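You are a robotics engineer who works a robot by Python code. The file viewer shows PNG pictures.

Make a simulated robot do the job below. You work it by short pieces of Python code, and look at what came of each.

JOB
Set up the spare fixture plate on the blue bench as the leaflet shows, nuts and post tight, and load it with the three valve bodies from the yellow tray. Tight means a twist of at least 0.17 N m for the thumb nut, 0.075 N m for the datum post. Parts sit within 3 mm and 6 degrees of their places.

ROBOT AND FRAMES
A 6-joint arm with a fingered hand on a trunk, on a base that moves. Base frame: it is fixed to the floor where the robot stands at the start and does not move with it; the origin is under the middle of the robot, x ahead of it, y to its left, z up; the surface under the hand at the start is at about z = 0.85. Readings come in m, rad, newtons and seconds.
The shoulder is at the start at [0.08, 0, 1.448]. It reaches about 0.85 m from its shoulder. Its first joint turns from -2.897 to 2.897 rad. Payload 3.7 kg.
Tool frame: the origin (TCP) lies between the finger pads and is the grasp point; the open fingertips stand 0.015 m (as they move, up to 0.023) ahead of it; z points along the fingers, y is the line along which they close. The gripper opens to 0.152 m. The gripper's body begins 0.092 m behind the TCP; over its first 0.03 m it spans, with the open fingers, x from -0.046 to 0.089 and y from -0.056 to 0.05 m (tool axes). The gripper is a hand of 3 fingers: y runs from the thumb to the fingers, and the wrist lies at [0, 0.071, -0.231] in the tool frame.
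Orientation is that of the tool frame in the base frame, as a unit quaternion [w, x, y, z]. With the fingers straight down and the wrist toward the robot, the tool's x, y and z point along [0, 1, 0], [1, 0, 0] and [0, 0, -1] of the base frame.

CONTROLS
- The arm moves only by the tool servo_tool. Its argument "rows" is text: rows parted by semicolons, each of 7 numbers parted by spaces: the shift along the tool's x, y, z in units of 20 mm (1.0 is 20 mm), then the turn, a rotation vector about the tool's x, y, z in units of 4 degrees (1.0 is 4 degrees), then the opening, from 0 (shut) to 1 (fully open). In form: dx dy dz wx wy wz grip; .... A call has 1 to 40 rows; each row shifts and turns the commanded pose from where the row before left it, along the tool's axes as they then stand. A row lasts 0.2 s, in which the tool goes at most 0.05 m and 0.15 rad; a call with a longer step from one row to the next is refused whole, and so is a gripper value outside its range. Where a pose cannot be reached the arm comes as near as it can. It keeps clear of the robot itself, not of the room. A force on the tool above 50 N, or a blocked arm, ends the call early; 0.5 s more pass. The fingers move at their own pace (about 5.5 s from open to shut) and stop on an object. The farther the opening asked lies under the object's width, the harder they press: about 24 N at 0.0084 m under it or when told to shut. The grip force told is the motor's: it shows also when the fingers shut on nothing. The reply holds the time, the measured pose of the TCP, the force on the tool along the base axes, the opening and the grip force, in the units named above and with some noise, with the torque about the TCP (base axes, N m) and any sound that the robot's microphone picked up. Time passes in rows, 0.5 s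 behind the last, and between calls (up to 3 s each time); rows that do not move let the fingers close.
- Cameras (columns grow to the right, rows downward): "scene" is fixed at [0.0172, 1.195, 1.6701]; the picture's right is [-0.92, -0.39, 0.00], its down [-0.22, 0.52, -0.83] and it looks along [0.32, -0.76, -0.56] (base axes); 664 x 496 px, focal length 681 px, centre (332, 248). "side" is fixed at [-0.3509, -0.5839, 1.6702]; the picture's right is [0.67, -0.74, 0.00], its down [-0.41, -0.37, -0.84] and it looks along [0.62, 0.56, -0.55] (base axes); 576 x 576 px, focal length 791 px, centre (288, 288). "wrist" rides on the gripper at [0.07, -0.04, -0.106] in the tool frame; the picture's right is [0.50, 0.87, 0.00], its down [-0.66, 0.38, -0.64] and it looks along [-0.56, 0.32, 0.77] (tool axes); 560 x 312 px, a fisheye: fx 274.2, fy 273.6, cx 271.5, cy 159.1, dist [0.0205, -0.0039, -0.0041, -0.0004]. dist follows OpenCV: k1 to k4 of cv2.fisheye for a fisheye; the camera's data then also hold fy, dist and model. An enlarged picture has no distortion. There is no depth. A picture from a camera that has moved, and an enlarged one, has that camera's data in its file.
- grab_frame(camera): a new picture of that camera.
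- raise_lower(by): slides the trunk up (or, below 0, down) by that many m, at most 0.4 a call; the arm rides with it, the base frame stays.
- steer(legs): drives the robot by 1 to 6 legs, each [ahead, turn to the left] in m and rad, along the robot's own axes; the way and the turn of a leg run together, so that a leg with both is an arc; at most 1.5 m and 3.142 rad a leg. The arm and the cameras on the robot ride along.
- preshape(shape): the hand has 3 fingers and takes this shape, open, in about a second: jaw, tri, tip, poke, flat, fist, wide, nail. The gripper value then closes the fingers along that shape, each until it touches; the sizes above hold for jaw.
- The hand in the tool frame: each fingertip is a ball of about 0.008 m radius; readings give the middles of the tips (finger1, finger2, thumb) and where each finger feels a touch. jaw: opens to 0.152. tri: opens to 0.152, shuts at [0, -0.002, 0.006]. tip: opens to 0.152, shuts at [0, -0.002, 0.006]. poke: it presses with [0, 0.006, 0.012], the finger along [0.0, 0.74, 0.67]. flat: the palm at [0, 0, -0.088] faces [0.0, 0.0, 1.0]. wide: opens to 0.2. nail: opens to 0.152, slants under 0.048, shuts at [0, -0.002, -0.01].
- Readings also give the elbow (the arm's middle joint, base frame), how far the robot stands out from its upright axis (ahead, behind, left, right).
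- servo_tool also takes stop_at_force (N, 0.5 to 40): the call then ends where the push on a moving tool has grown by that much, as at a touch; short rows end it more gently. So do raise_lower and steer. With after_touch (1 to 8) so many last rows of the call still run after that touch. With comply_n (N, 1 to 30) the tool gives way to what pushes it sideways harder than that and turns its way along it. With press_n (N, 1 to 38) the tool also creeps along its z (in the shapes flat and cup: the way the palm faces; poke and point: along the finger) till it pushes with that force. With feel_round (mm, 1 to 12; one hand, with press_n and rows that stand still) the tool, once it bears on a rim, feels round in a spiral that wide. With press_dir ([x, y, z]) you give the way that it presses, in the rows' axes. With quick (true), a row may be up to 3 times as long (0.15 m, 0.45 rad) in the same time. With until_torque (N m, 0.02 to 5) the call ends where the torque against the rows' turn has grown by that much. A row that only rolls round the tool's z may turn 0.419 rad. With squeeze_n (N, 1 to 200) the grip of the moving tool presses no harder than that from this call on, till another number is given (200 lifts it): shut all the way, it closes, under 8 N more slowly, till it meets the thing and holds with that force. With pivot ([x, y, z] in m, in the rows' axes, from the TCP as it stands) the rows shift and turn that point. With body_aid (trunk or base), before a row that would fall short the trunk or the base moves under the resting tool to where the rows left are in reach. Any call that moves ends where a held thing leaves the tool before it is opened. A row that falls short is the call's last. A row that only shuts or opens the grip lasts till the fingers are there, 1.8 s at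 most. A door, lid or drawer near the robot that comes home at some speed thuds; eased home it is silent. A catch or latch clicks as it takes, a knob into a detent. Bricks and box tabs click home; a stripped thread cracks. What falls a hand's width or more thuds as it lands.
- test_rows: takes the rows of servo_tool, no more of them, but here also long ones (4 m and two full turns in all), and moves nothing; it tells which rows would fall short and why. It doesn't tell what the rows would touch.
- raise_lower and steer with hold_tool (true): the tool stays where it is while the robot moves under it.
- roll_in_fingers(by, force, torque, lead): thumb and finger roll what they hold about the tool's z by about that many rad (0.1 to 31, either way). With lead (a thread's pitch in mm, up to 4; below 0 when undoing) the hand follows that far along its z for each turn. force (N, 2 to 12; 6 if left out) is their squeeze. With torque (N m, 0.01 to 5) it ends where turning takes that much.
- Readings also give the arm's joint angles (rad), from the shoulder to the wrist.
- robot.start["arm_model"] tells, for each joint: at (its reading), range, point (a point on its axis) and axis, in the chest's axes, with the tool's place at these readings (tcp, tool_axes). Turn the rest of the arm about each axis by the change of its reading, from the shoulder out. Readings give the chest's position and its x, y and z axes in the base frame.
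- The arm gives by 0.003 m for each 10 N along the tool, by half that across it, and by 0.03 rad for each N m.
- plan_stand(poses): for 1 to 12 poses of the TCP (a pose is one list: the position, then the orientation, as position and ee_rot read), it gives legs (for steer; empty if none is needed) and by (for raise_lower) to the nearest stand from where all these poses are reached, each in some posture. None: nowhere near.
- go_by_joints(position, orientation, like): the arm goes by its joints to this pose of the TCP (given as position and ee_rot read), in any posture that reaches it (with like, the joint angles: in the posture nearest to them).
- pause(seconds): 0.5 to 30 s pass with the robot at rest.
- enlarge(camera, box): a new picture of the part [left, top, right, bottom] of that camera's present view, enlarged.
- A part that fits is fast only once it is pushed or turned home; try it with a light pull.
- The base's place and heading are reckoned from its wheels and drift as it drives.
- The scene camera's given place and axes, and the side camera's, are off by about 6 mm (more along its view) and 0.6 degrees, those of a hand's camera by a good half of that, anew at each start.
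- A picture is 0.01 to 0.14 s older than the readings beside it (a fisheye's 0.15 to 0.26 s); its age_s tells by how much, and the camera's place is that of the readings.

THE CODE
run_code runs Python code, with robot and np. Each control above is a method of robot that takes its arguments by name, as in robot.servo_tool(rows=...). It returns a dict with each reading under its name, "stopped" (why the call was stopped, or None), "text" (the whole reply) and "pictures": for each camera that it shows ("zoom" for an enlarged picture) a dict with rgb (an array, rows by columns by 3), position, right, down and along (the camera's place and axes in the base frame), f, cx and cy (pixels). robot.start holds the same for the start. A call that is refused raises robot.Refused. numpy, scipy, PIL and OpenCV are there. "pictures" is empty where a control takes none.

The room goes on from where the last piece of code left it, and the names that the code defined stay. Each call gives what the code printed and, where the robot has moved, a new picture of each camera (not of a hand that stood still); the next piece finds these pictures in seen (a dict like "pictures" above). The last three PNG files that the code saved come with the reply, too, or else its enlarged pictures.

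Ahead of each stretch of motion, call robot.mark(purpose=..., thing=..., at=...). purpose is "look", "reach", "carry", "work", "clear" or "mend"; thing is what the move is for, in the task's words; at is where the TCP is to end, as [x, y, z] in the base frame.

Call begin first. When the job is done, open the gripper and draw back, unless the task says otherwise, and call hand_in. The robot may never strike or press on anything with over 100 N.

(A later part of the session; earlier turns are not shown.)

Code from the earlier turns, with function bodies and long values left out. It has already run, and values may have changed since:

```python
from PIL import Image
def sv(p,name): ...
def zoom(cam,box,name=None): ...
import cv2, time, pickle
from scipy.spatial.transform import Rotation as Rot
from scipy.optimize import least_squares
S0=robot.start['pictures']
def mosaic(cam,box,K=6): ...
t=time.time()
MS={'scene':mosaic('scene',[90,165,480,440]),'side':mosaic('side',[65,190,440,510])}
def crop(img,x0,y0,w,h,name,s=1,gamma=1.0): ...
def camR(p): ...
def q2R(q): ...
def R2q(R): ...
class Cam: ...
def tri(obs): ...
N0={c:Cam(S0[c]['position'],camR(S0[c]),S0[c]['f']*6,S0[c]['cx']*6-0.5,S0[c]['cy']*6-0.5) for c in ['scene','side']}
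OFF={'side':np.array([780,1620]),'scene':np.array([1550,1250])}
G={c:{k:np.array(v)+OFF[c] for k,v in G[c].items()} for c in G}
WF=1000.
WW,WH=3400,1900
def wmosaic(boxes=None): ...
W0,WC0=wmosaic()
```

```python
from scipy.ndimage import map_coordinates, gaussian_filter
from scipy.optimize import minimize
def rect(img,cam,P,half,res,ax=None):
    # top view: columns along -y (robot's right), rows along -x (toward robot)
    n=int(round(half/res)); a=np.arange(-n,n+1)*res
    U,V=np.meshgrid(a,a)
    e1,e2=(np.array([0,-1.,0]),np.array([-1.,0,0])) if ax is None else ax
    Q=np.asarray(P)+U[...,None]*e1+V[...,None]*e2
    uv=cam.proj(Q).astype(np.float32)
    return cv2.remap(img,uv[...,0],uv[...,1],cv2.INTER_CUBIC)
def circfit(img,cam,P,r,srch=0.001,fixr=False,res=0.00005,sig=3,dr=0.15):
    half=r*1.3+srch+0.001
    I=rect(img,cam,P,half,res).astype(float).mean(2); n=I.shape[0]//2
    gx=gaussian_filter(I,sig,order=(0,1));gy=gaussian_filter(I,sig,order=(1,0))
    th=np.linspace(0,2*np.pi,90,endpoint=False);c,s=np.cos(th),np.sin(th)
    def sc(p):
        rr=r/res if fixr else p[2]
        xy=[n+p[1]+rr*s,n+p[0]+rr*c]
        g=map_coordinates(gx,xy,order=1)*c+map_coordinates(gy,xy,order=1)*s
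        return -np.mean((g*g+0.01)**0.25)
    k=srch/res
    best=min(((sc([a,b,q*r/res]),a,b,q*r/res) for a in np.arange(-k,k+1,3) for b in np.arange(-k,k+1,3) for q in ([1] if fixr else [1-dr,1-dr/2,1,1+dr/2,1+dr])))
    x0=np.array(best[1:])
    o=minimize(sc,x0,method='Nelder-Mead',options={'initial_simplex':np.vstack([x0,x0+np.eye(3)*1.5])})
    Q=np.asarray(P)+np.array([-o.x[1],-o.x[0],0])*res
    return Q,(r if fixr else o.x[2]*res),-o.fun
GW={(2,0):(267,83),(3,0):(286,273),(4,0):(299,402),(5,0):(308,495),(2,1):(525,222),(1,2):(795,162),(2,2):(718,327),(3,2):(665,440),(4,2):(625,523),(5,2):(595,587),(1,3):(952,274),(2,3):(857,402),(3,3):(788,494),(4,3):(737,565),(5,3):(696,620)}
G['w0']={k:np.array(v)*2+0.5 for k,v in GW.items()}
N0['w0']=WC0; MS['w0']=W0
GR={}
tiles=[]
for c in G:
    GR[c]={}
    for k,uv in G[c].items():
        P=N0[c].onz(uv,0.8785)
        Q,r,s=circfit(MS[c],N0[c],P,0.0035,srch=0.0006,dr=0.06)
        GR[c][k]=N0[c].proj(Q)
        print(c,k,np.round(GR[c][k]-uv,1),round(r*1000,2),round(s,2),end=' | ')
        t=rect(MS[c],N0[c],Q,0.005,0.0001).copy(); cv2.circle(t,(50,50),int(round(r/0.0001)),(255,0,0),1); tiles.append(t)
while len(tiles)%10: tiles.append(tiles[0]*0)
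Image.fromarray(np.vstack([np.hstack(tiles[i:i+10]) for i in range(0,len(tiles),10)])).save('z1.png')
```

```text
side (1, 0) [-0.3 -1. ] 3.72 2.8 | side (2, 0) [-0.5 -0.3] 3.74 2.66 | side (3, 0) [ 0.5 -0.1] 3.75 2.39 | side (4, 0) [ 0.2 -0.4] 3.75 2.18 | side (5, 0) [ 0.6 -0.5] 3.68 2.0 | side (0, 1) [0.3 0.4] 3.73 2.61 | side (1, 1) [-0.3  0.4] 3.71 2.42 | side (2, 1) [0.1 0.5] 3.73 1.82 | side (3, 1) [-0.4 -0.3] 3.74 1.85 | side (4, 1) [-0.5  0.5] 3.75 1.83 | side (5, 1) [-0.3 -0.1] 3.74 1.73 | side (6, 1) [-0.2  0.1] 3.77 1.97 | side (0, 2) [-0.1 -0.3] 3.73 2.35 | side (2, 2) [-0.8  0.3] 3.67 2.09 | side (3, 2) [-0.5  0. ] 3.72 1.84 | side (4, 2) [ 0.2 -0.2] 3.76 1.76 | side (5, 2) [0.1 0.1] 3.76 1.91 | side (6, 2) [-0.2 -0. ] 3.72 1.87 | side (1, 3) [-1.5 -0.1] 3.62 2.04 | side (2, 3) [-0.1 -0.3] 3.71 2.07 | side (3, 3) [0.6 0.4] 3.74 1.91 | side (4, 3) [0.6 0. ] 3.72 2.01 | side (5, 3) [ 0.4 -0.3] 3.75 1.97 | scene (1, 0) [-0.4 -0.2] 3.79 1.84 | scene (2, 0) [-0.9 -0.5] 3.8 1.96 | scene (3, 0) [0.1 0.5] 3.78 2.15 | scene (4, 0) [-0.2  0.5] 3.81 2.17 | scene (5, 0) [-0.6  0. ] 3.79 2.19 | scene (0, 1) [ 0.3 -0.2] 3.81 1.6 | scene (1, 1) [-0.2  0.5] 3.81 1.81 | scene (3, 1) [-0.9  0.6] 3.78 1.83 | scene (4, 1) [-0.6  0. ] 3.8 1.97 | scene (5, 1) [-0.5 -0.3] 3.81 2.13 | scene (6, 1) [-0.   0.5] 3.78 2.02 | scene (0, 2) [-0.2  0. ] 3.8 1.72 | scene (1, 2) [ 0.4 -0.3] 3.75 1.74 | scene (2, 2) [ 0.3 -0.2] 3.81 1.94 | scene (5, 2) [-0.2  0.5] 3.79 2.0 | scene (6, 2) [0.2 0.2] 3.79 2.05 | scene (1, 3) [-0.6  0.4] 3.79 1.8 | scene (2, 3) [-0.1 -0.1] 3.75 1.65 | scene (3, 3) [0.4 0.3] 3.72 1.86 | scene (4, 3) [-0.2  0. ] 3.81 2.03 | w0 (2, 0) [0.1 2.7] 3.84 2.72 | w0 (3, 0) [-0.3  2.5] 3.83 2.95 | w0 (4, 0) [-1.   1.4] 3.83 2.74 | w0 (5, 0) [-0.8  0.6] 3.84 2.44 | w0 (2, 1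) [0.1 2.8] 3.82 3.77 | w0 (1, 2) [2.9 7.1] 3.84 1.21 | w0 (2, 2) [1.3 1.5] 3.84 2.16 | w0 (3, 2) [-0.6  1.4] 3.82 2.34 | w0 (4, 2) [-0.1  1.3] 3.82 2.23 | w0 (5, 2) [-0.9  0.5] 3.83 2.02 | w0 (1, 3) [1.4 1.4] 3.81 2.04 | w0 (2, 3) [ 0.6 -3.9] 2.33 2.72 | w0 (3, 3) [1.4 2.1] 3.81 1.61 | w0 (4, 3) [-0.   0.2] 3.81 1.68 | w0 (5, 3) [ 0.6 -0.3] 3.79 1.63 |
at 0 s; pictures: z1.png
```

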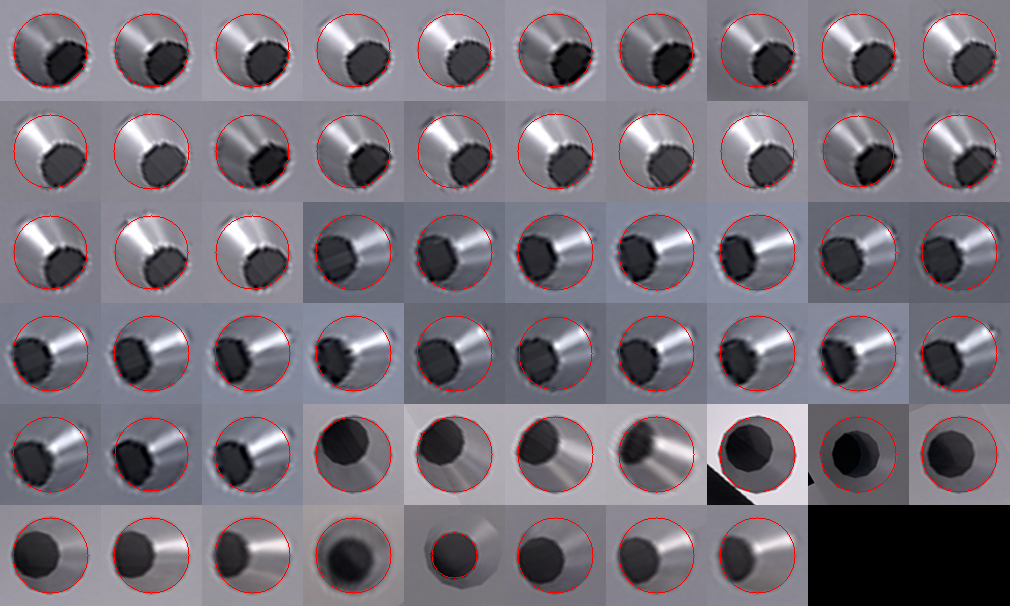

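```python
del GR['w0'][(1,2)], GR['w0'][(2,3)], GR['side'][(1,3)]
def circfit(img,cam,P,r,srch=0.001,fixr=False,res=0.00005,sig=3,dr=0.15,ax=None,mask=None):
    half=r*1.3+srch+0.001
    if ax is None: ax=(np.array([0,-1.,0]),np.array([-1.,0,0]))
    I=rect(img,cam,P,half,res,ax).astype(float); n=I.shape[0]//2
    gx=[gaussian_filter(I[...,i],sig,order=(0,1)) for i in range(3)];gy=[gaussian_filter(I[...,i],sig,order=(1,0)) for i in range(3)]
    th=np.linspace(0,2*np.pi,90,endpoint=False)
    if mask is not None: th=np.radians(mask)
    c,s=np.cos(th),np.sin(th)
    def scs(p):
        p=np.atleast_2d(p)
        rr=(np.full(len(p),r/res) if fixr else p[:,2])[:,None]
        xy=[n+p[:,1:2]+rr*s,n+p[:,0:1]+rr*c]
        g2=sum((map_coordinates(gx[i],xy,order=1)*c+map_coordinates(gy[i],xy,order=1)*s)**2 for i in range(3))/3
        return -np.mean((g2+0.01)**0.25,1)
    k=srch/res
    cand=np.array([[a,b,q*r/res] for a in np.arange(-k,k+1,sig) for b in np.arange(-k,k+1,sig) for q in ([1] if fixr else np.linspace(1-dr,1+dr,7))])
    x0=cand[np.argmin(scs(cand))]
    o=minimize(lambda p:scs(p)[0],x0,method='Nelder-Mead',options={'initial_simplex':np.vstack([x0,x0+np.eye(3)*1.5])})
    Q=np.asarray(P)+(o.x[0]*ax[0]+o.x[1]*ax[1])*res
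    return Q,(r if fixr else o.x[2]*res),-o.fun
def tile(img,cam,Q,r,ax=None,n=50):
    res=r*1.5/n
    t=rect(img,cam,Q,res*n,res,ax).copy(); cv2.circle(t,(n*16,n*16),int(round(r/res*16)),(255,0,0),1,cv2.LINE_AA,4); return t
def sheet(tiles,name,k=10):
    tiles=list(tiles)
    k=min(k,len(tiles))
    while len(tiles)%k: tiles.append(tiles[0]*0)
    Image.fromarray(np.vstack([np.hstack(tiles[i:i+k]) for i in range(0,len(tiles),k)])).save(name)
P0=np.array(robot.start['position']);R0=q2R(robot.start['ee_rot'])
FA={'f1':30,'f2':150,'th':-90}
def fe(k):
    a=np.radians(FA[k]); return np.array([np.cos(a),np.sin(a),0]),np.array([-np.sin(a),np.cos(a),0])
caps=[('scene','f1',-1,1,(112,257)),('scene','f1',-1,0,(82,358)),('scene','th',1,1,(480,230)),('scene','th',1,0,(516,327)),
('side','th',-1,1,(576,50)),('side','th',-1,0,(547,168)),('side','f2',1,0,(1000,88)),
('w0','th',1,0,(494,314)),('w0','th',1,1,(461,450)),('w0','f1',-1,0,(1230,311)),('w0','f1',-1,1,(1279,447))]
caps=[(c,k,s,j,(np.array(uv)*2+.5 if c=='w0' else np.array(uv)+OFF[c])) for c,k,s,j,uv in caps]
def Rz(a): return Rot.from_rotvec([0,0,a]).as_matrix()
def platept(pl,k): return pl[:3]+Rz(pl[3])@np.array([(k[1]-1.5)*pl[5],-(k[0]-3)*pl[4],0])
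def cappt(cp,k,s,j):
    e,t=fe(k); return cp[3*j]*e+s*cp[3*j+1]*t+np.array([0,0,cp[3*j+2]])
def unpack(x):
    return {'scene':N0['scene'].adj(x[:6]),'side':N0['side'].adj(x[6:12]),'w0':N0['w0'].adj(x[12:18])},x[18:24],x[24:30]
sg=np.array([.004,.004,.008,.007,.007,.007])
def resid(x):
    C,pl,cp=unpack(x);r=[]
    for c in GR:
        for k,uv in GR[c].items(): r+=list((C[c].proj(platept(pl,k))-uv)/0.4)
    for c,k,s,j,uv in caps: r+=list((C[c].proj(P0+R0@cappt(cp,k,s,j))-uv)/(1.5 if c=='w0' else 0.7))
    r+=list(x[:6]/sg)+list(x[6:12]/sg)+list(x[12:18]/sg/0.55)
    return np.array(r)
x0=np.r_[np.zeros(18),0.398,0.185,0.8785,-0.04,0.05,0.054,0.075,0.009,-0.018,0.06,0.009,-0.05]
o=least_squares(resid,x0,x_scale=0.001); print(o.x,o.cost)
C,pl,cp=unpack(o.x)
tiles=[];nc=[]
for c,k,s,j,uv in caps:
    e,t=fe(k);ax=(R0@e,R0[:,2])
    Q,r,sc_=circfit(MS[c],C[c],P0+R0@cappt(cp,k,s,j),0.0036,ax=ax,srch=0.0008)
    print(c,k,j,r,C[c].proj(Q)-uv); tiles.append(tile(MS[c],C[c],Q,r,ax)); nc.append((c,k,s,j,C[c].proj(Q)))
sheet(tiles,'z1.png')
print(np.round(o.fun,1))
```

```text
[ 0.0026 -0.0021  0.0022 -0.0023  0.0024  0.004   0.0022  0.0024  0.0006  0.0065 -0.0034  0.0005 -0.0032 -0.0011 -0.0047 -0.0079  0.01    0.01
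  0.3932  0.1881  0.8838 -0.0406  0.0501  0.0537  0.0819  0.0095 -0.0198  0.0701  0.0106 -0.0533] 4549.191144912435
scene f1 1 0.0034987918589346793 [-1.7043 -0.8022]
scene f1 0 0.0035771498322492976 [-0.0777  0.932 ]
scene th 1 0.0039006749513735674 [-0.4764 -0.2939]
scene th 0 0.003587247754011463 [0.9463 0.0733]
side th 1 0.003550294827118964 [ 0.0435 -0.1904]
side th 0 0.003257684011047578 [ 0.8559 -0.1508]
side f2 0 0.0035493453842968216 [ 0.4424 -0.9501]
w0 th 0 0.003231974210896936 [ 2.4349 -2.0215]
w0 th 1 0.003796234702076683 [2.3101 0.2768]
w0 f1 0 0.0036101322981562578 [-3.3517  2.1534]
w0 f1 1 0.0038688762150883307 [-2.9103 -0.8591]
[  6.   -3.4   6.   -3.6   6.4  -4.1   6.5  -4.2   7.5  -4.6  -3.    1.6  -2.9   1.7  -2.8   1.6  -2.7   1.6  -2.5   1.4  -3.1   1.2  -2.7   1.3
 -11.3   6.  -10.3   6.3  -9.2   6.3 -10.7   6.7 -10.7   6.8  -9.9   7.   11.9  -6.3  12.2  -6.8  12.3  -7.4  12.1  -7.5  -7.7  -2.6  -7.2  -2.6
  -6.9  -2.6  -6.6  -2.5  -5.9  -2.4   2.8   1.    2.8   1.    3.    0.7   3.3   0.6   3.6   0.6   3.4   0.6  12.9   4.4  12.    4.4  12.6   4.1
  12.6   3.5  12.6   3.4 -13.   -2.8 -13.1  -2.4 -12.9  -2.5 -11.8  -2.4  10.7   7.1   3.5   8.2  -1.1   8.4  -4.3   8.3  -6.1  -4.5 -21.7 -14.8
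 -22.2 -13.9 -22.5 -12.4 -22.9 -11.1  24.7  18.   21.5   2.2  17.8  -1.9  15.5  -4.    0.9  -2.5   1.5   0.4   1.8  -0.7   2.3  -0.1  -1.1  -0.8
   0.5  -1.    1.8  -0.7   1.9  -1.2   0.6  -0.4   0.6   0.9  -0.2  -1.5   0.6  -0.5   0.3  -0.3   0.3   0.6   0.6   0.6   0.1   0.9  -0.5   0.1
  -1.4  -0.5  -1.1  -2.    2.6   2.6]
at 0 s; pictures: z1.png
```

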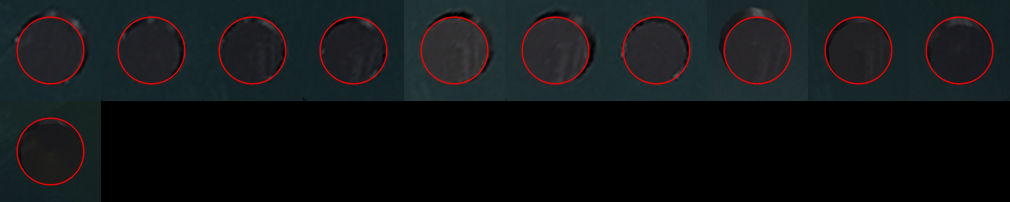

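```python
caps=nc
def platept(pl,k): return pl[:3]+Rz(pl[3])@np.array([[-pl[5],pl[6],pl[7],pl[5]][k[1]],-(k[0]-3)*pl[4],0])
def unpack(x):
    return {'scene':N0['scene'].adj(x[:6]),'side':N0['side'].adj(x[6:12]),'w0':N0['w0'].adj(x[12:18])},x[18:26],x[26:32]
x0=np.r_[np.zeros(18),0.398,0.185,0.8785,-0.04,0.05,0.08,-.025,.03,0.075,0.009,-0.018,0.06,0.009,-0.05]
o=least_squares(resid,x0,x_scale=0.001); print(o.x*1000,o.cost)
print(np.sqrt(np.diag(np.linalg.inv(o.jac.T@o.jac)))*1000)
print(np.round(o.fun,1))
C,pl,cp=unpack(o.x)
# draw fingertips
ims=[]
for c in C:
    for k in FA:
        e,t=fe(k);P=P0+R0@(e*0.084+[0,0,0.006]);uv=C[c].proj(P)
        d=C[c].ray(uv);a=np.cross(d,[0,0,1]);a/=np.linalg.norm(a);b=np.cross(d,a)
        ims.append(tile(MS[c],C[c],P,0.008,(a,b),120))
sheet(ims,'z1.png',3)
```

```text
[ -0.8624  -2.0648   2.2662  -2.7606   5.4713   3.8445  -0.2996   2.1362  -1.0523   5.6799  -1.6103   1.3417  -1.4901  -0.8095  -3.1159  -1.0705
  -2.6534   7.3096 391.1234 188.0313 883.159  -42.3191  50.1072  80.1689 -25.0559  30.0227  81.5463   8.8121 -18.3046  69.6705   9.6279 -51.7909] 25.886797026661878
[1.2084 1.9363 5.4139 0.592  0.9402 0.6542 1.3061 1.9809 5.8047 0.5195 0.9478 0.6317 0.1028 1.4607 1.6833 0.5277 0.7529 0.6734 0.3534 0.2438 2.3273
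 0.8889 0.2183 0.3491 0.1147 0.1348 0.3627 0.1612 2.2596 0.315  0.1727 2.228 ]
[-0.2  0.  -0.2  0.1  0.  -0.1  0.   0.2  0.9  0.1 -0.1 -0.1  0.   0.   0.1 -0.   0.   0.1  0.1 -0.1 -0.7 -0.2 -0.5 -0.1 -0.4 -0.1  0.4  0.   1.5
 -0.  -0.2  0.1 -0.3  0.1  0.2  0.1 -0.2 -0.1  0.  -0.2 -0.1 -0.3 -0.4  0.  -0.   0.   0.1 -0.2 -0.1 -0.2 -0.1 -0.2  0.1 -0.2  0.2  0.  -0.   0.1
 -0.1 -0.1  0.  -0.1  0.2 -0.1 -0.2 -0.   0.3 -0.1 -0.5  0.2  0.2  0.1  0.4  0.1  0.5  0.2  0.2  0.1 -0.3  0.3 -0.7  0.   0.  -0.   0.3 -0.1 -0.3
  0.1 -0.3  0.1 -0.2  0.3  0.2  0.2  0.5  0.6  0.  -0.3 -0.3 -0.4 -0.5 -0.4 -0.6 -0.6  0.7  0.5 -0.1 -0.2  0.3 -0.3  1.3 -1.  -0.4 -0.   0.4  0.2
 -1.4  0.7 -0.9 -0.1  0.1 -0.2  0.6  0.8  2.5  1.4 -2.  -1.2  2.9 -0.6 -1.9  0.7 -0.2 -0.5  0.3 -0.4  0.8  0.5 -0.1  0.5 -0.1  0.8 -0.2  0.2 -0.7
 -0.4 -0.7 -0.3 -0.7  1.9]
at 0 s; pictures: z1.png
```

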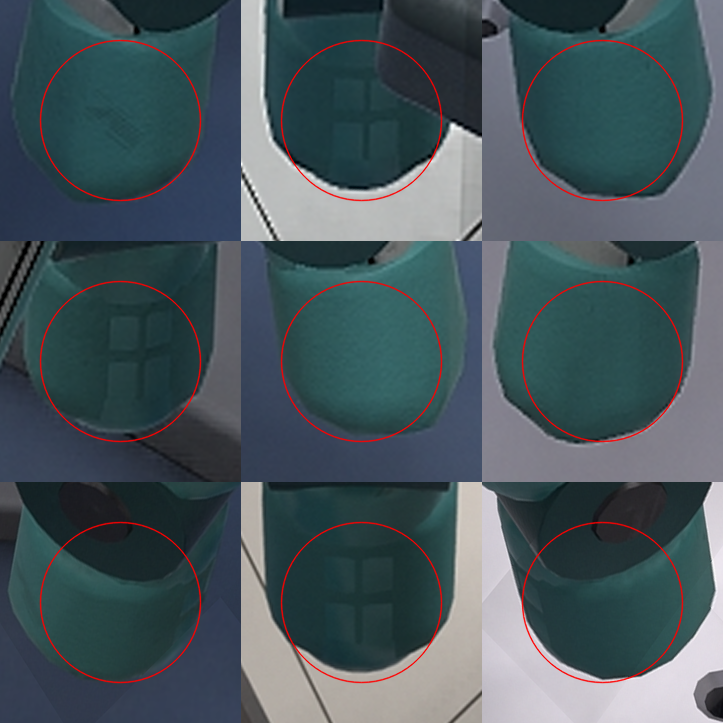

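```python
def resid2(x): return np.r_[resid(x),(x[22:26]-[.05,.08,-.025,.03])/1e-6]
o=least_squares(resid2,o.x,x_scale=0.001); print(o.x*1000,o.cost)
X0=o.x.copy();C,pl,cp=unpack(o.x)
crop(MS['scene'],2310,1040,500,300,'z1.png',2.5)
crop(MS['side'],1990,2490,620,550,'z2.png',2)
crop(MS['scene'],570,1650,900,700,'z3.png',1.6,0.8)
```

```text
[ -0.8635  -2.3209   4.7307  -2.8371   5.4088   3.8566  -0.5886   1.8822   1.6323   5.6637  -1.4969   1.2883  -1.474   -0.6421  -3.0138  -0.9505
  -2.7318   7.2883 391.2705 188.1388 883.4827 -42.3125  50.      80.     -25.      30.      81.3753   8.7825 -18.5072  69.5223   9.5917 -51.9237] 26.72640772387418
at 0 s; pictures: z1.png, z2.png, z3.png
```

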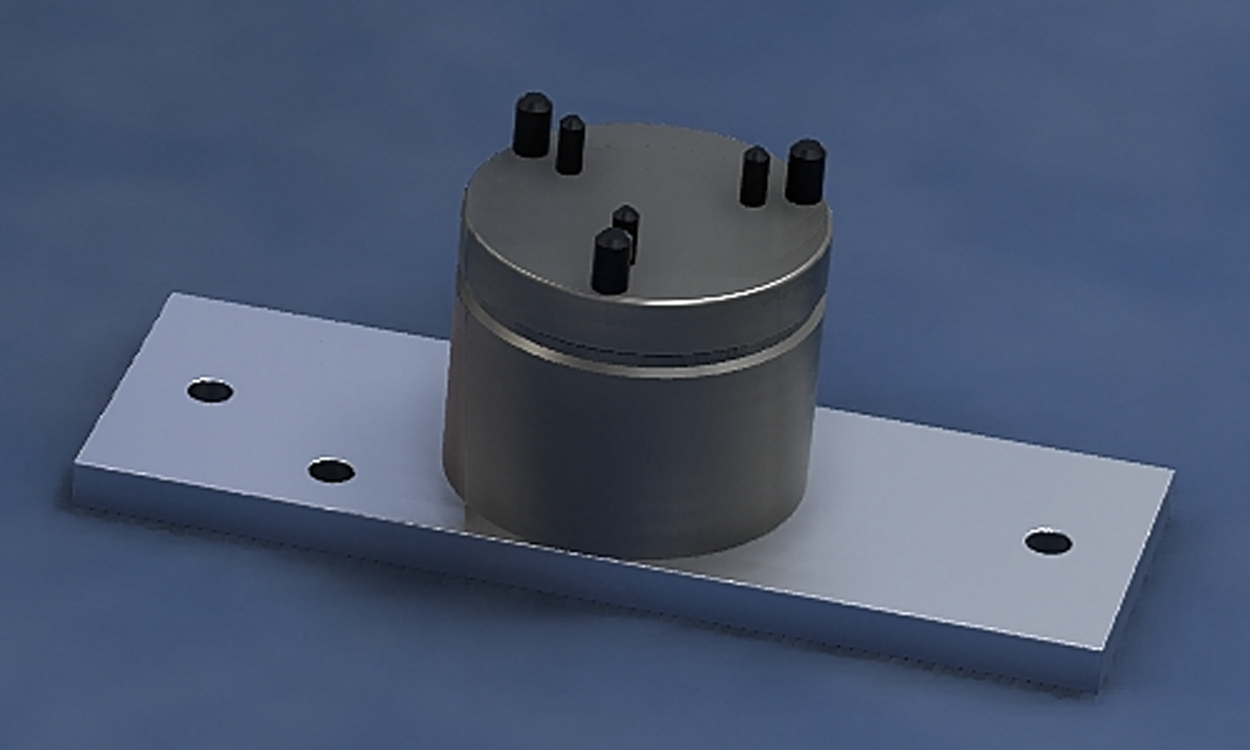

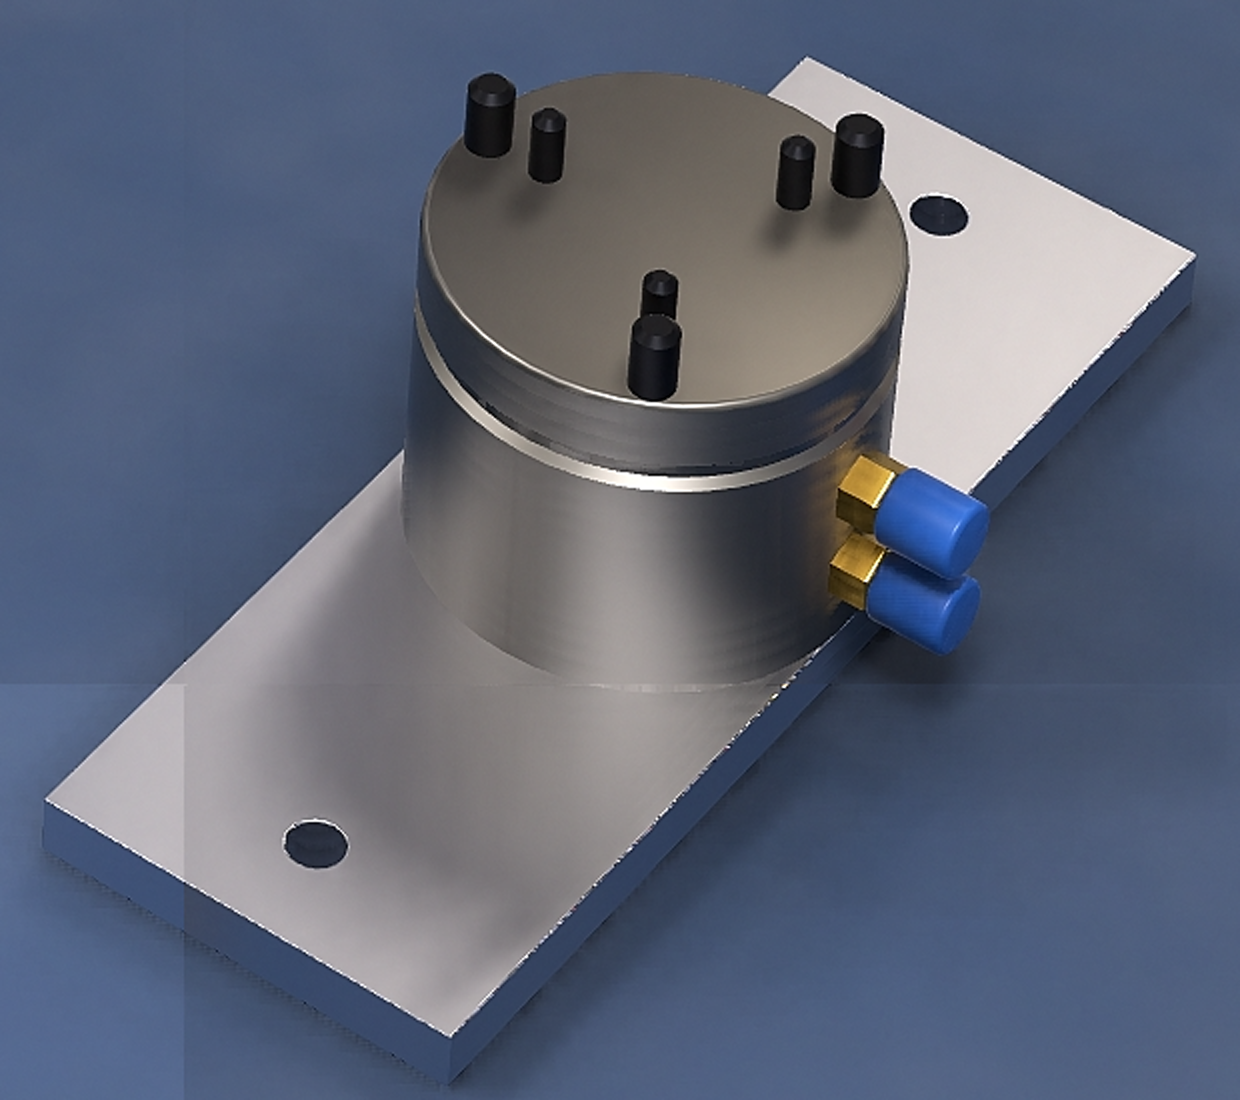

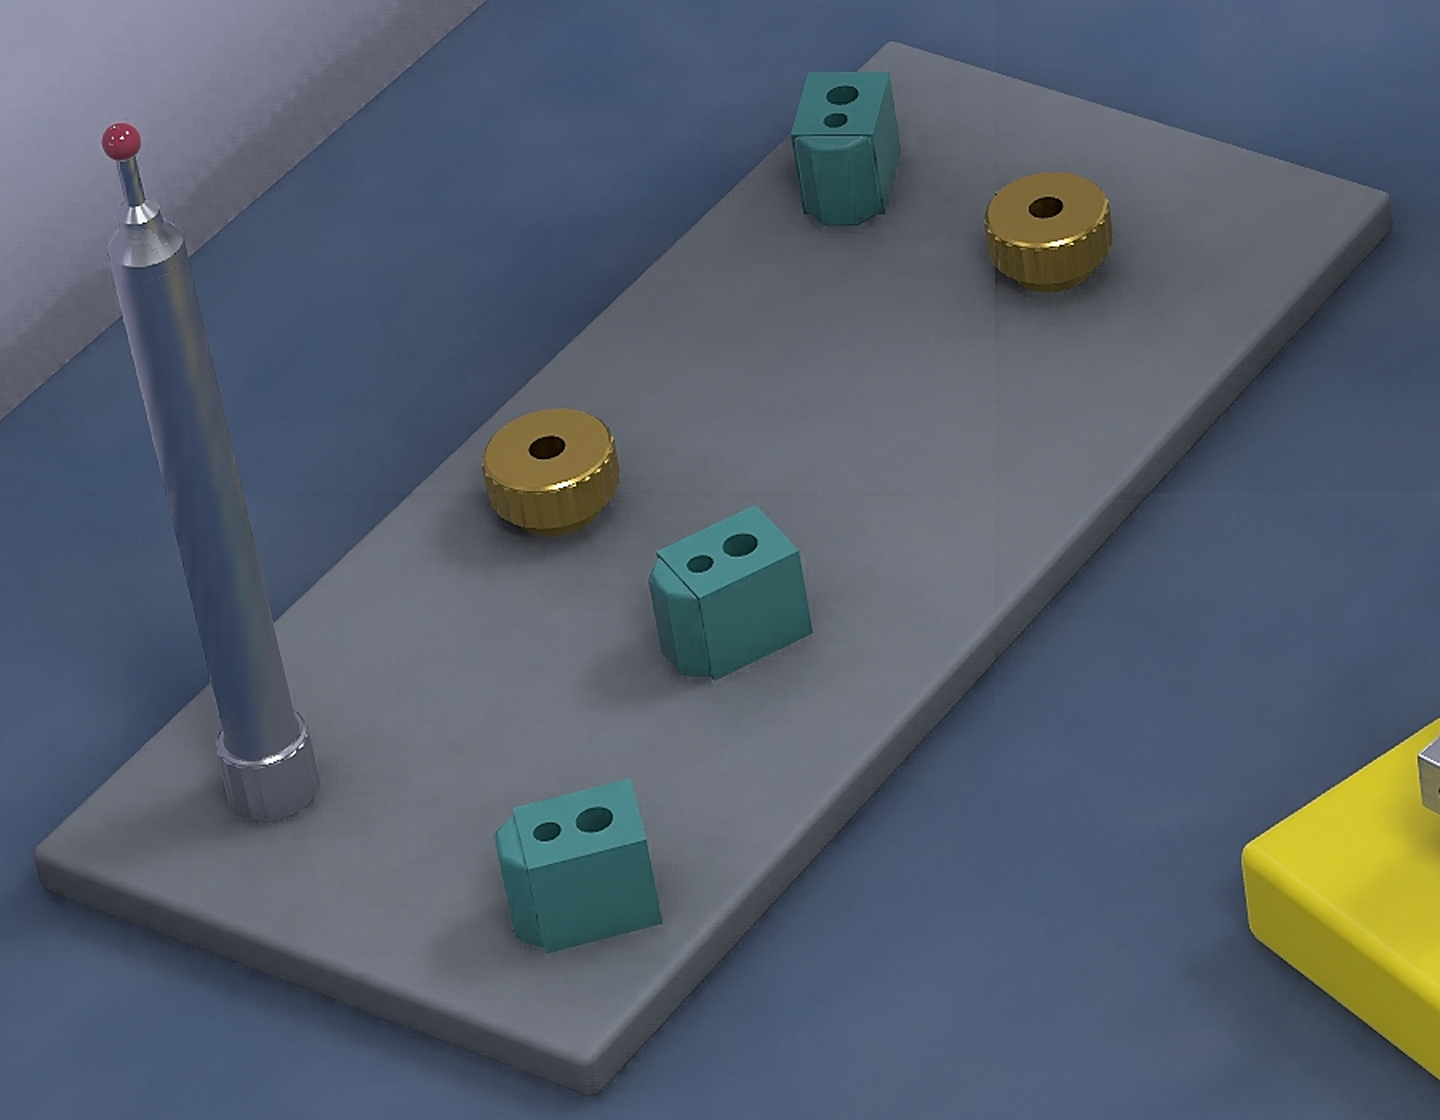

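```python
def un(uv,x0,y0,s): return (np.array(uv,float)+0.5)/s-0.5+[x0,y0]
a=lambda *uv:un(uv,2310,1040,2.5); b=lambda *uv:un(uv,1990,2490,2)
FP={'ch_c1':{'scene':a(1174,470),'side':b(452,1036)},'ch_c2':{'scene':a(1102,650),'side':b(46,800)},'ch_c3':{'scene':a(75,461),'side':b(807,57)},'ch_c4':{'scene':a(173,292),'side':b(1196,256)},
'ch_h1':{'scene':a(1048,541),'side':b(316,843)},'ch_h2':{'scene':a(210,390),'side':b(939,214)},
'pinA':{'scene':a(612,233),'side':b(491,82)},'pinB':{'scene':a(808,145),'side':b(657,325)},'pinC':{'scene':a(534,98),'side':b(860,123)},
'pina':{'scene':a(626,209),'side':b(549,114)},'pinb':{'scene':a(757,150),'side':b(660,276)},'pinc':{'scene':a(572,118),'side':b(798,141)},
'ch_b2':{'scene':a(1097,695),'side':b(43,846)}}
for k,v in FP.items(): print(k,*tri([(C[c],v[c]) for c in v]))
crop(MS['scene'],1320,1920,760,700,'z1.png',1.8)
crop(MS['side'],410,1330,720,520,'z2.png',2)
crop(MS['side'],1020,1140,1100,700,'z3.png',1.3,0.8)
```

```text
ch_c1 [ 0.2621 -0.1756  0.8593] [array([-0.3, -0.3]), array([-0.4,  0.5])]
ch_c2 [ 0.2595 -0.1201  0.8592] [array([-0.1, -0.1]), array([-0.2,  0.2])]
ch_c3 [ 0.419  -0.1128  0.8593] [array([0.1, 0.1]), array([ 0.1, -0.1])]
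ch_c4 [ 0.4214 -0.1685  0.8592] [array([0., 0.]), array([ 0. , -0.1])]
ch_h1 [ 0.2746 -0.1471  0.8595] [array([-0., -0.]), array([-0.1,  0.1])]
ch_h2 [ 0.4064 -0.1412  0.8595] [array([-0., -0.]), array([-0.,  0.])]
pinA [ 0.3395 -0.1194  0.9135] [array([0.1, 0.1]), array([ 0.2, -0.2])]
pinB [ 0.3199 -0.1573  0.9133] [array([-0.1, -0.1]), array([-0.2,  0.2])]
pinC [ 0.3623 -0.1553  0.9134] [array([-0., -0.]), array([-0. ,  0.1])]
pina [ 0.3398 -0.1276  0.9133] [array([0., 0.]), array([ 0.1, -0.1])]
pinb [ 0.3266 -0.1528  0.9133] [array([-0. , -0.1]), array([-0.1,  0.1])]
pinc [ 0.3552 -0.1516  0.9133] [array([0., 0.]), array([ 0., -0.])]
ch_b2 [ 0.2594 -0.1198  0.8515] [array([-0.4, -0.4]), array([-0.6,  0.6])]
at 0 s; pictures: z1.png, z2.png, z3.png
```

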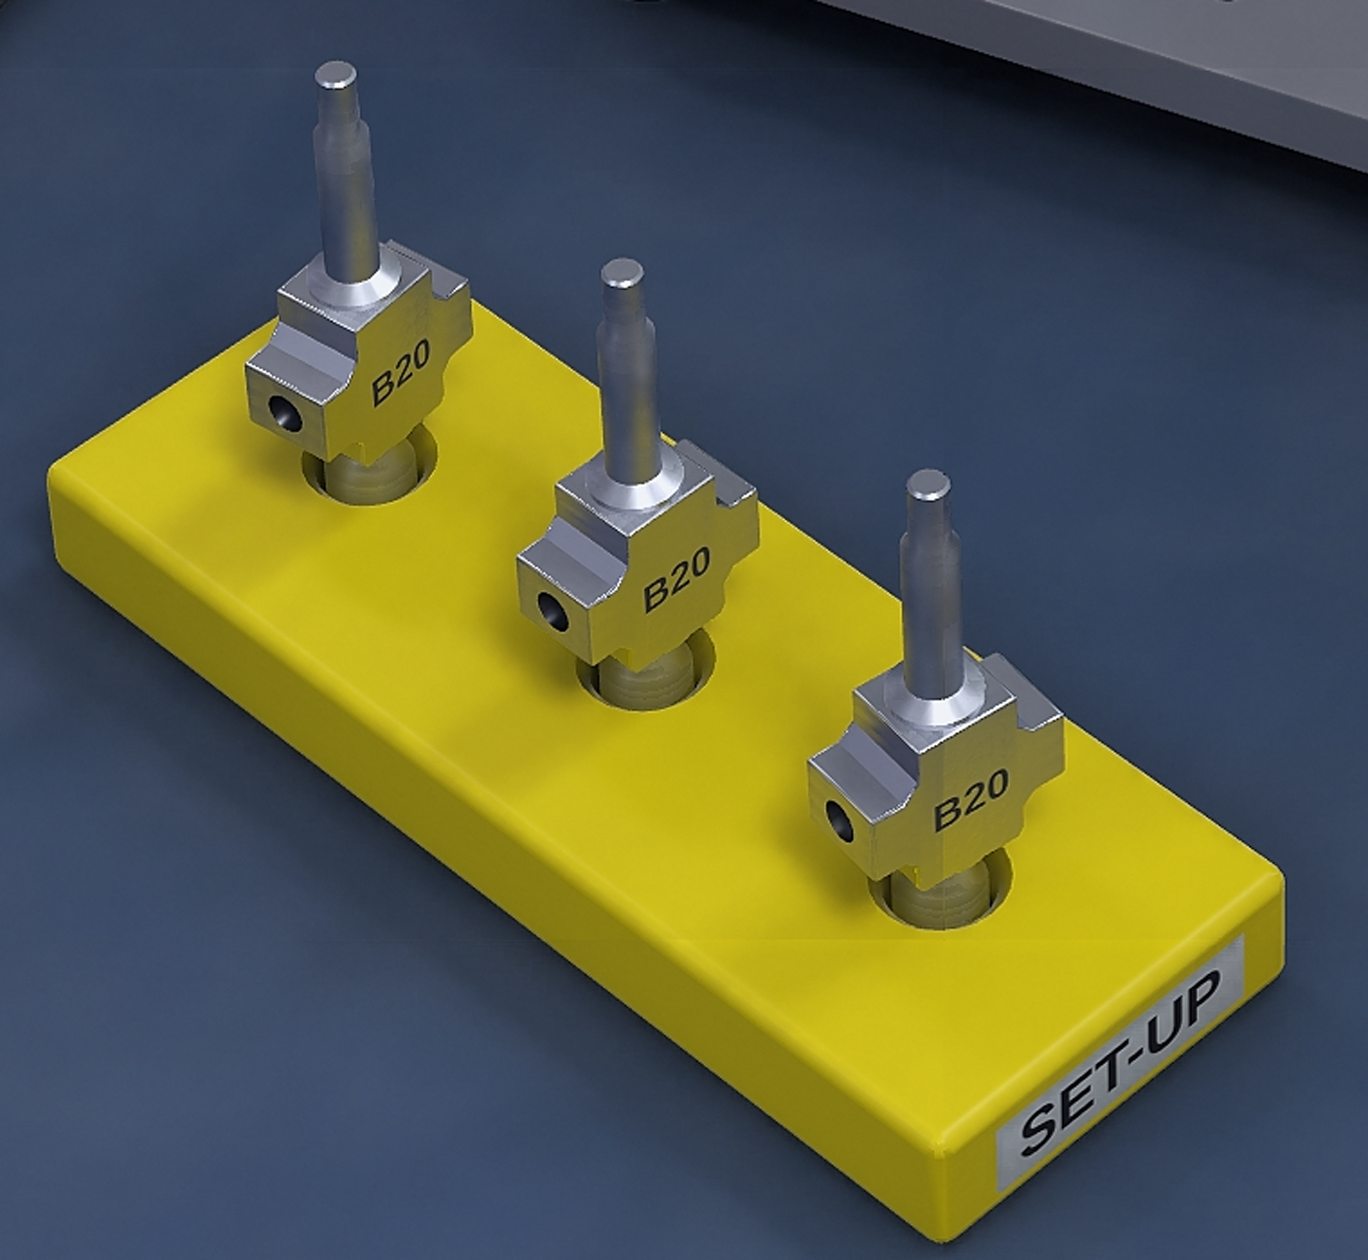

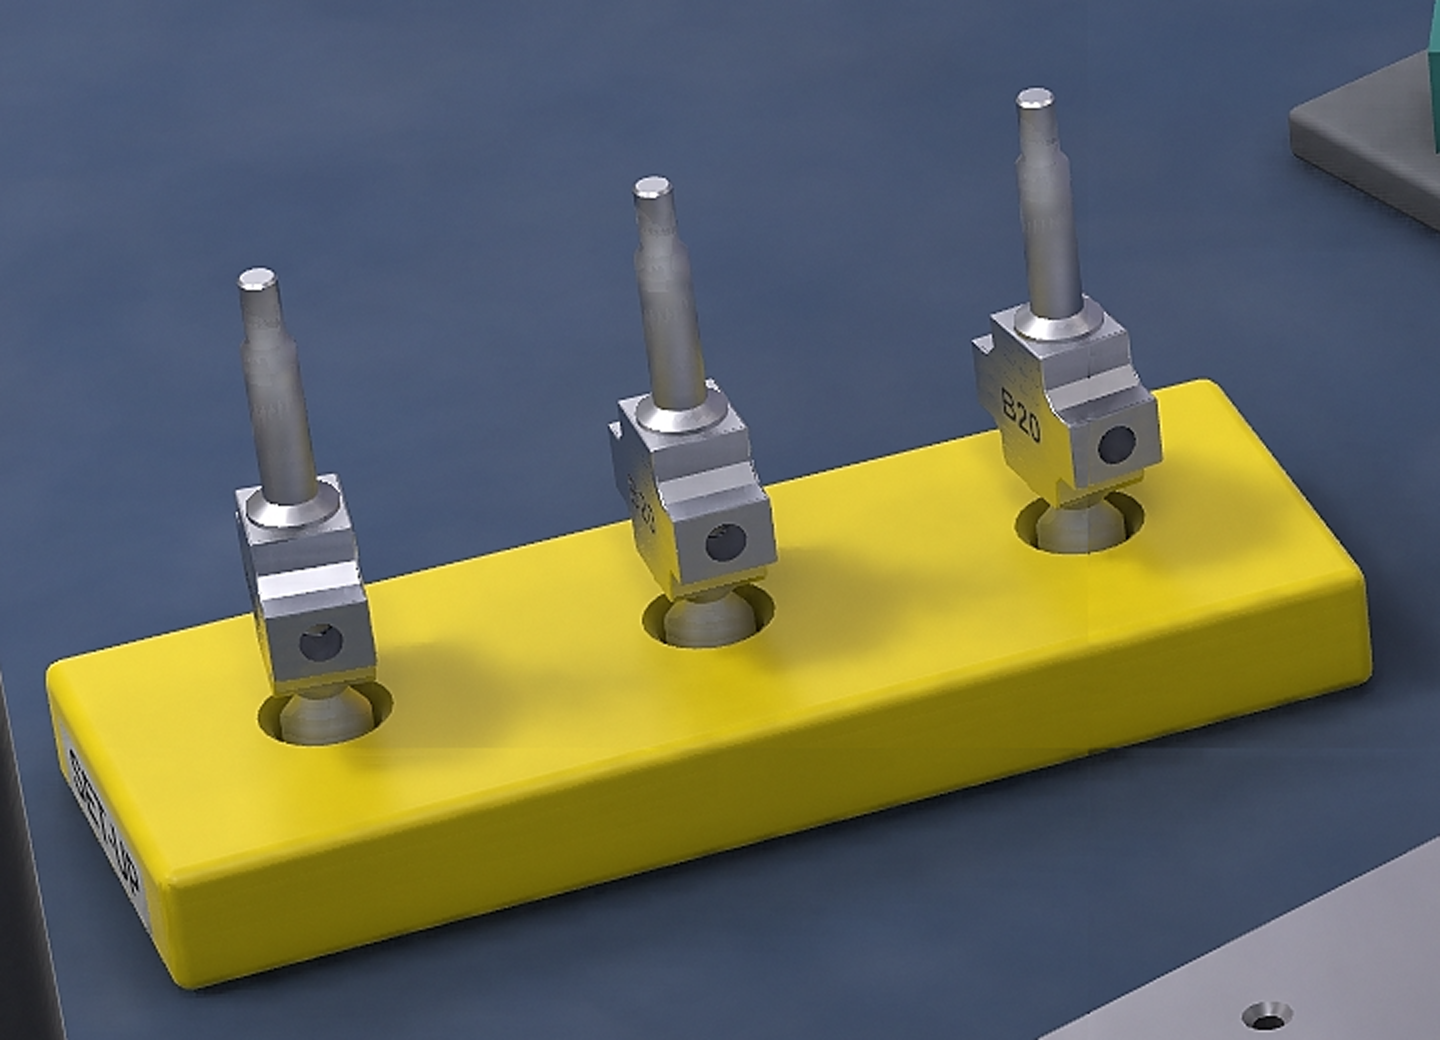

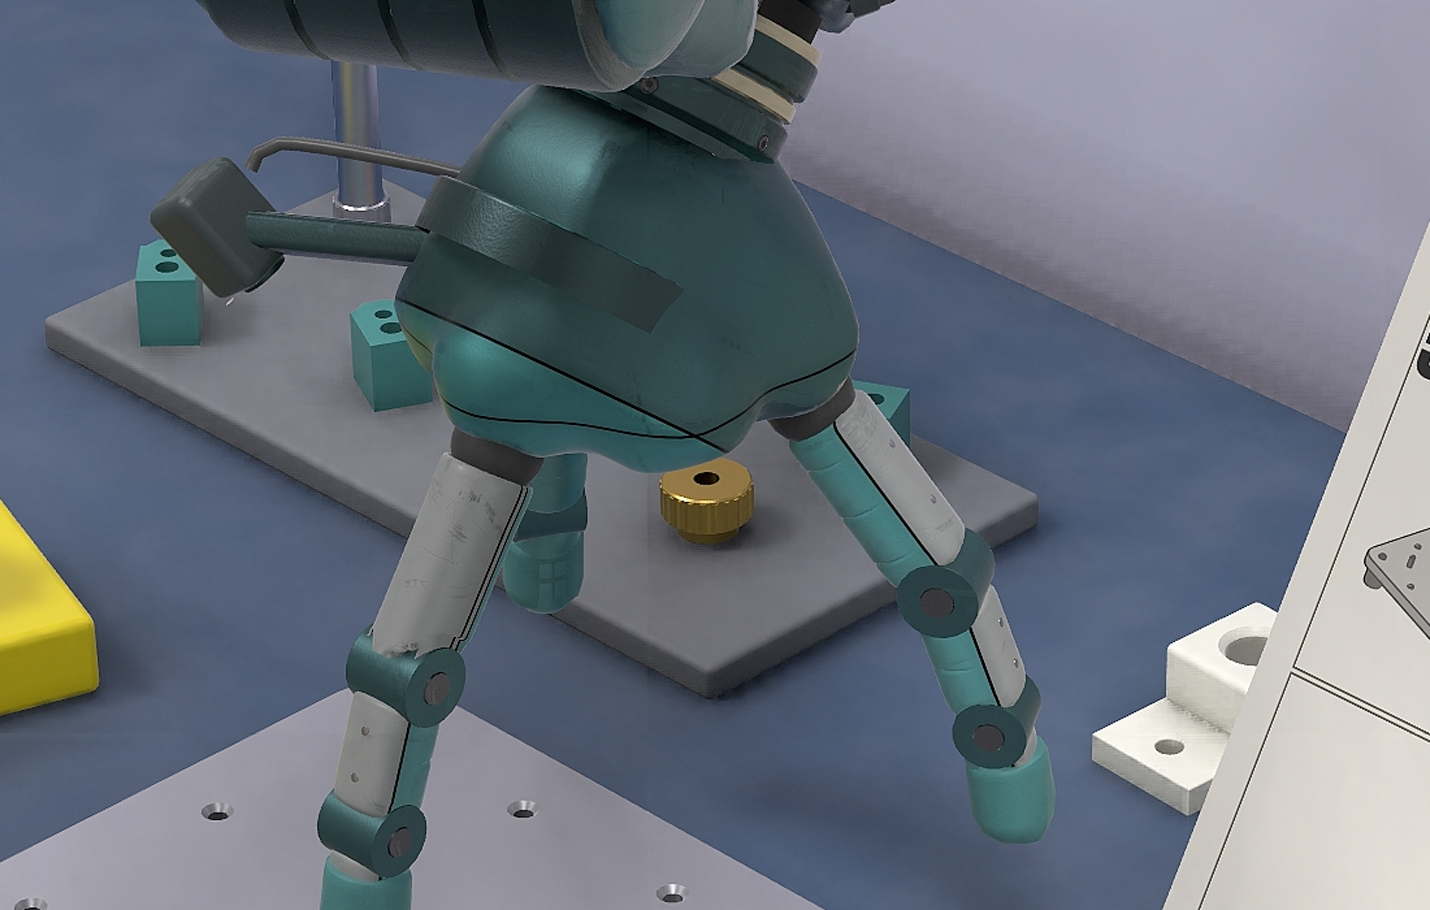

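```python
a=lambda *uv:un(uv,1320,1920,1.8); b=lambda *uv:un(uv,410,1330,2)
a2=lambda *uv:un(uv,570,1650,1.6); b2=lambda *uv:un(uv,1020,1140,1.3)
a3=lambda *uv:un(uv,1550,1250,1); b3=lambda *uv:un(uv,780,1620,1)
w=lambda *uv:un(uv,0,0,.5)
F2={'v1top':{'scene':a(928,484),'side':b(257,277)},'v2top':{'scene':a(622,272),'side':b(653,186)},'v3top':{'scene':a(335,74),'side':b(1035,96)},
'v1port':{'scene':a(1063,712),'side':b(266,616)},'v2port':{'scene':a(756,487),'side':b(676,520)},'v3port':{'scene':a(469,281),'side':b(1072,423)},
'nut1':{'scene':a2(1046,207),'side':b2(706,478),'w0':w(1515,272)},
'j3big':{'scene':a2(594,819),'side':b2(167,267)},'j2small':{'scene':a2(700,563),'side':b2(383,314)},'j1big':{'scene':a2(842,95),'w0':w(1562,382)},'j1small':{'scene':a2(835,120),'w0':w(1587,361)},
'j3bot':{'scene':a2(662,923),'side':b2(140,346)},
'studL':{'scene':a3(574,442),'side':b3(458,283)},'studR':{'scene':a3(733,223),'side':b3(785,483)},'dowel':{'scene':a3(656,281),'side':b3(769,456)},'pstud':{'scene':a3(576,113),'side':b3(1139,467)},'npin1':{'scene':a3(585,618),'side':b3(218,260)},'npin2':{'scene':a3(235,514),'w0':w(965,127)},
}
for k,v in F2.items():
    P,e=tri([(C[c],v[c]) for c in v]); print(k,P,e, Rz(-pl[3])@(P-pl[:3])*1000)
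crop(MS['scene'],1110,1370,440,260,'z1.png',3)
crop(MS['scene'],2070,1330,300,460,'z2.png',3,0.5)
crop(MS['side'],1500,2040,470,160,'z3.png',3,0.5)
```

```text
v1top [0.3401 0.5254 0.9511] [array([-0.5, -0.5]), array([-0.4,  0.4])] [-65.4135 334.7574  67.6525]
v2top [0.3981 0.5032 0.951 ] [array([-0.4, -0.4]), array([-0.3,  0.3])] [ -6.5285 315.0649  67.5367]
v3top [0.4561 0.4813 0.9511] [array([-0.3, -0.4]), array([-0.3,  0.3])] [ 52.3329 295.6732  67.6445]
v1port [0.3253 0.5141 0.902 ] [array([-0.5, -0.5]), array([-0.4,  0.4])] [-79.7013 322.9127  18.5041]
v2port [0.3851 0.4901 0.9019] [array([-0.4, -0.4]), array([-0.4,  0.4])] [-18.9093 301.3839  18.3675]
v3port [0.445  0.4666 0.9018] [array([-1.3, -1.5]), array([-1.1,  1.3])] [ 41.8834 280.5106  18.3602]
nut1 [0.6224 0.3663 0.8765] [array([-0.1,  0.1]), array([-0.2, -0.3]), array([-1.5,  0.5])] [223.4044 187.7671  -6.952 ]
j3big [0.6016 0.5458 0.8813] [array([0.1, 0.1]), array([ 0.1, -0.1])] [195.0575 366.2824  -2.1757]
j2small [0.622  0.4836 0.8814] [array([0.2, 0.2]), array([ 0.1, -0.2])] [217.994  304.9074  -2.0818]
j1big [0.6743 0.3565 0.8815] [array([0.1, 0.2]), array([0.2, 0.3])] [275.6123 180.1986  -1.9753]
j1small [0.6713 0.3637 0.8815] [array([-0. , -0.1]), array([-0.1, -0.2])] [272.3023 187.273   -2.0206]
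j3bot [0.5907 0.5465 0.8614] [array([0.1, 0.1]), array([ 0.1, -0.1])] [184.0721 366.4967 -22.0733]
studL [0.3688 0.25   0.9033] [array([-0.3, -0.3]), array([-0.3,  0.4])] [-25.039   60.8551  19.838 ]
studR [0.3632 0.118  0.9033] [array([-0.2, -0.3]), array([-0.3,  0.3])] [-25.06   -71.2481  19.8475]
dowel [0.3814 0.1416 0.8902] [array([-0.2, -0.2]), array([-0.3,  0.3])] [ -7.9405 -46.9051   6.6826]
pstud [0.441  0.0609 0.8935] [array([-0.2, -0.2]), array([-0.2,  0.3])] [  55.0282 -125.0225   10.0452]
npin1 [0.3387 0.3184 0.8953] [array([-0.1, -0.1]), array([-0.1,  0.1])] [-58.0299 127.9047  11.7704]
npin2 [0.4544 0.3137 0.8954] [array([-0., -0.]), array([-0.1, -0. ])] [ 57.7957 128.1256  11.919 ]
at 0 s; pictures: z1.png, z2.png, z3.png
```

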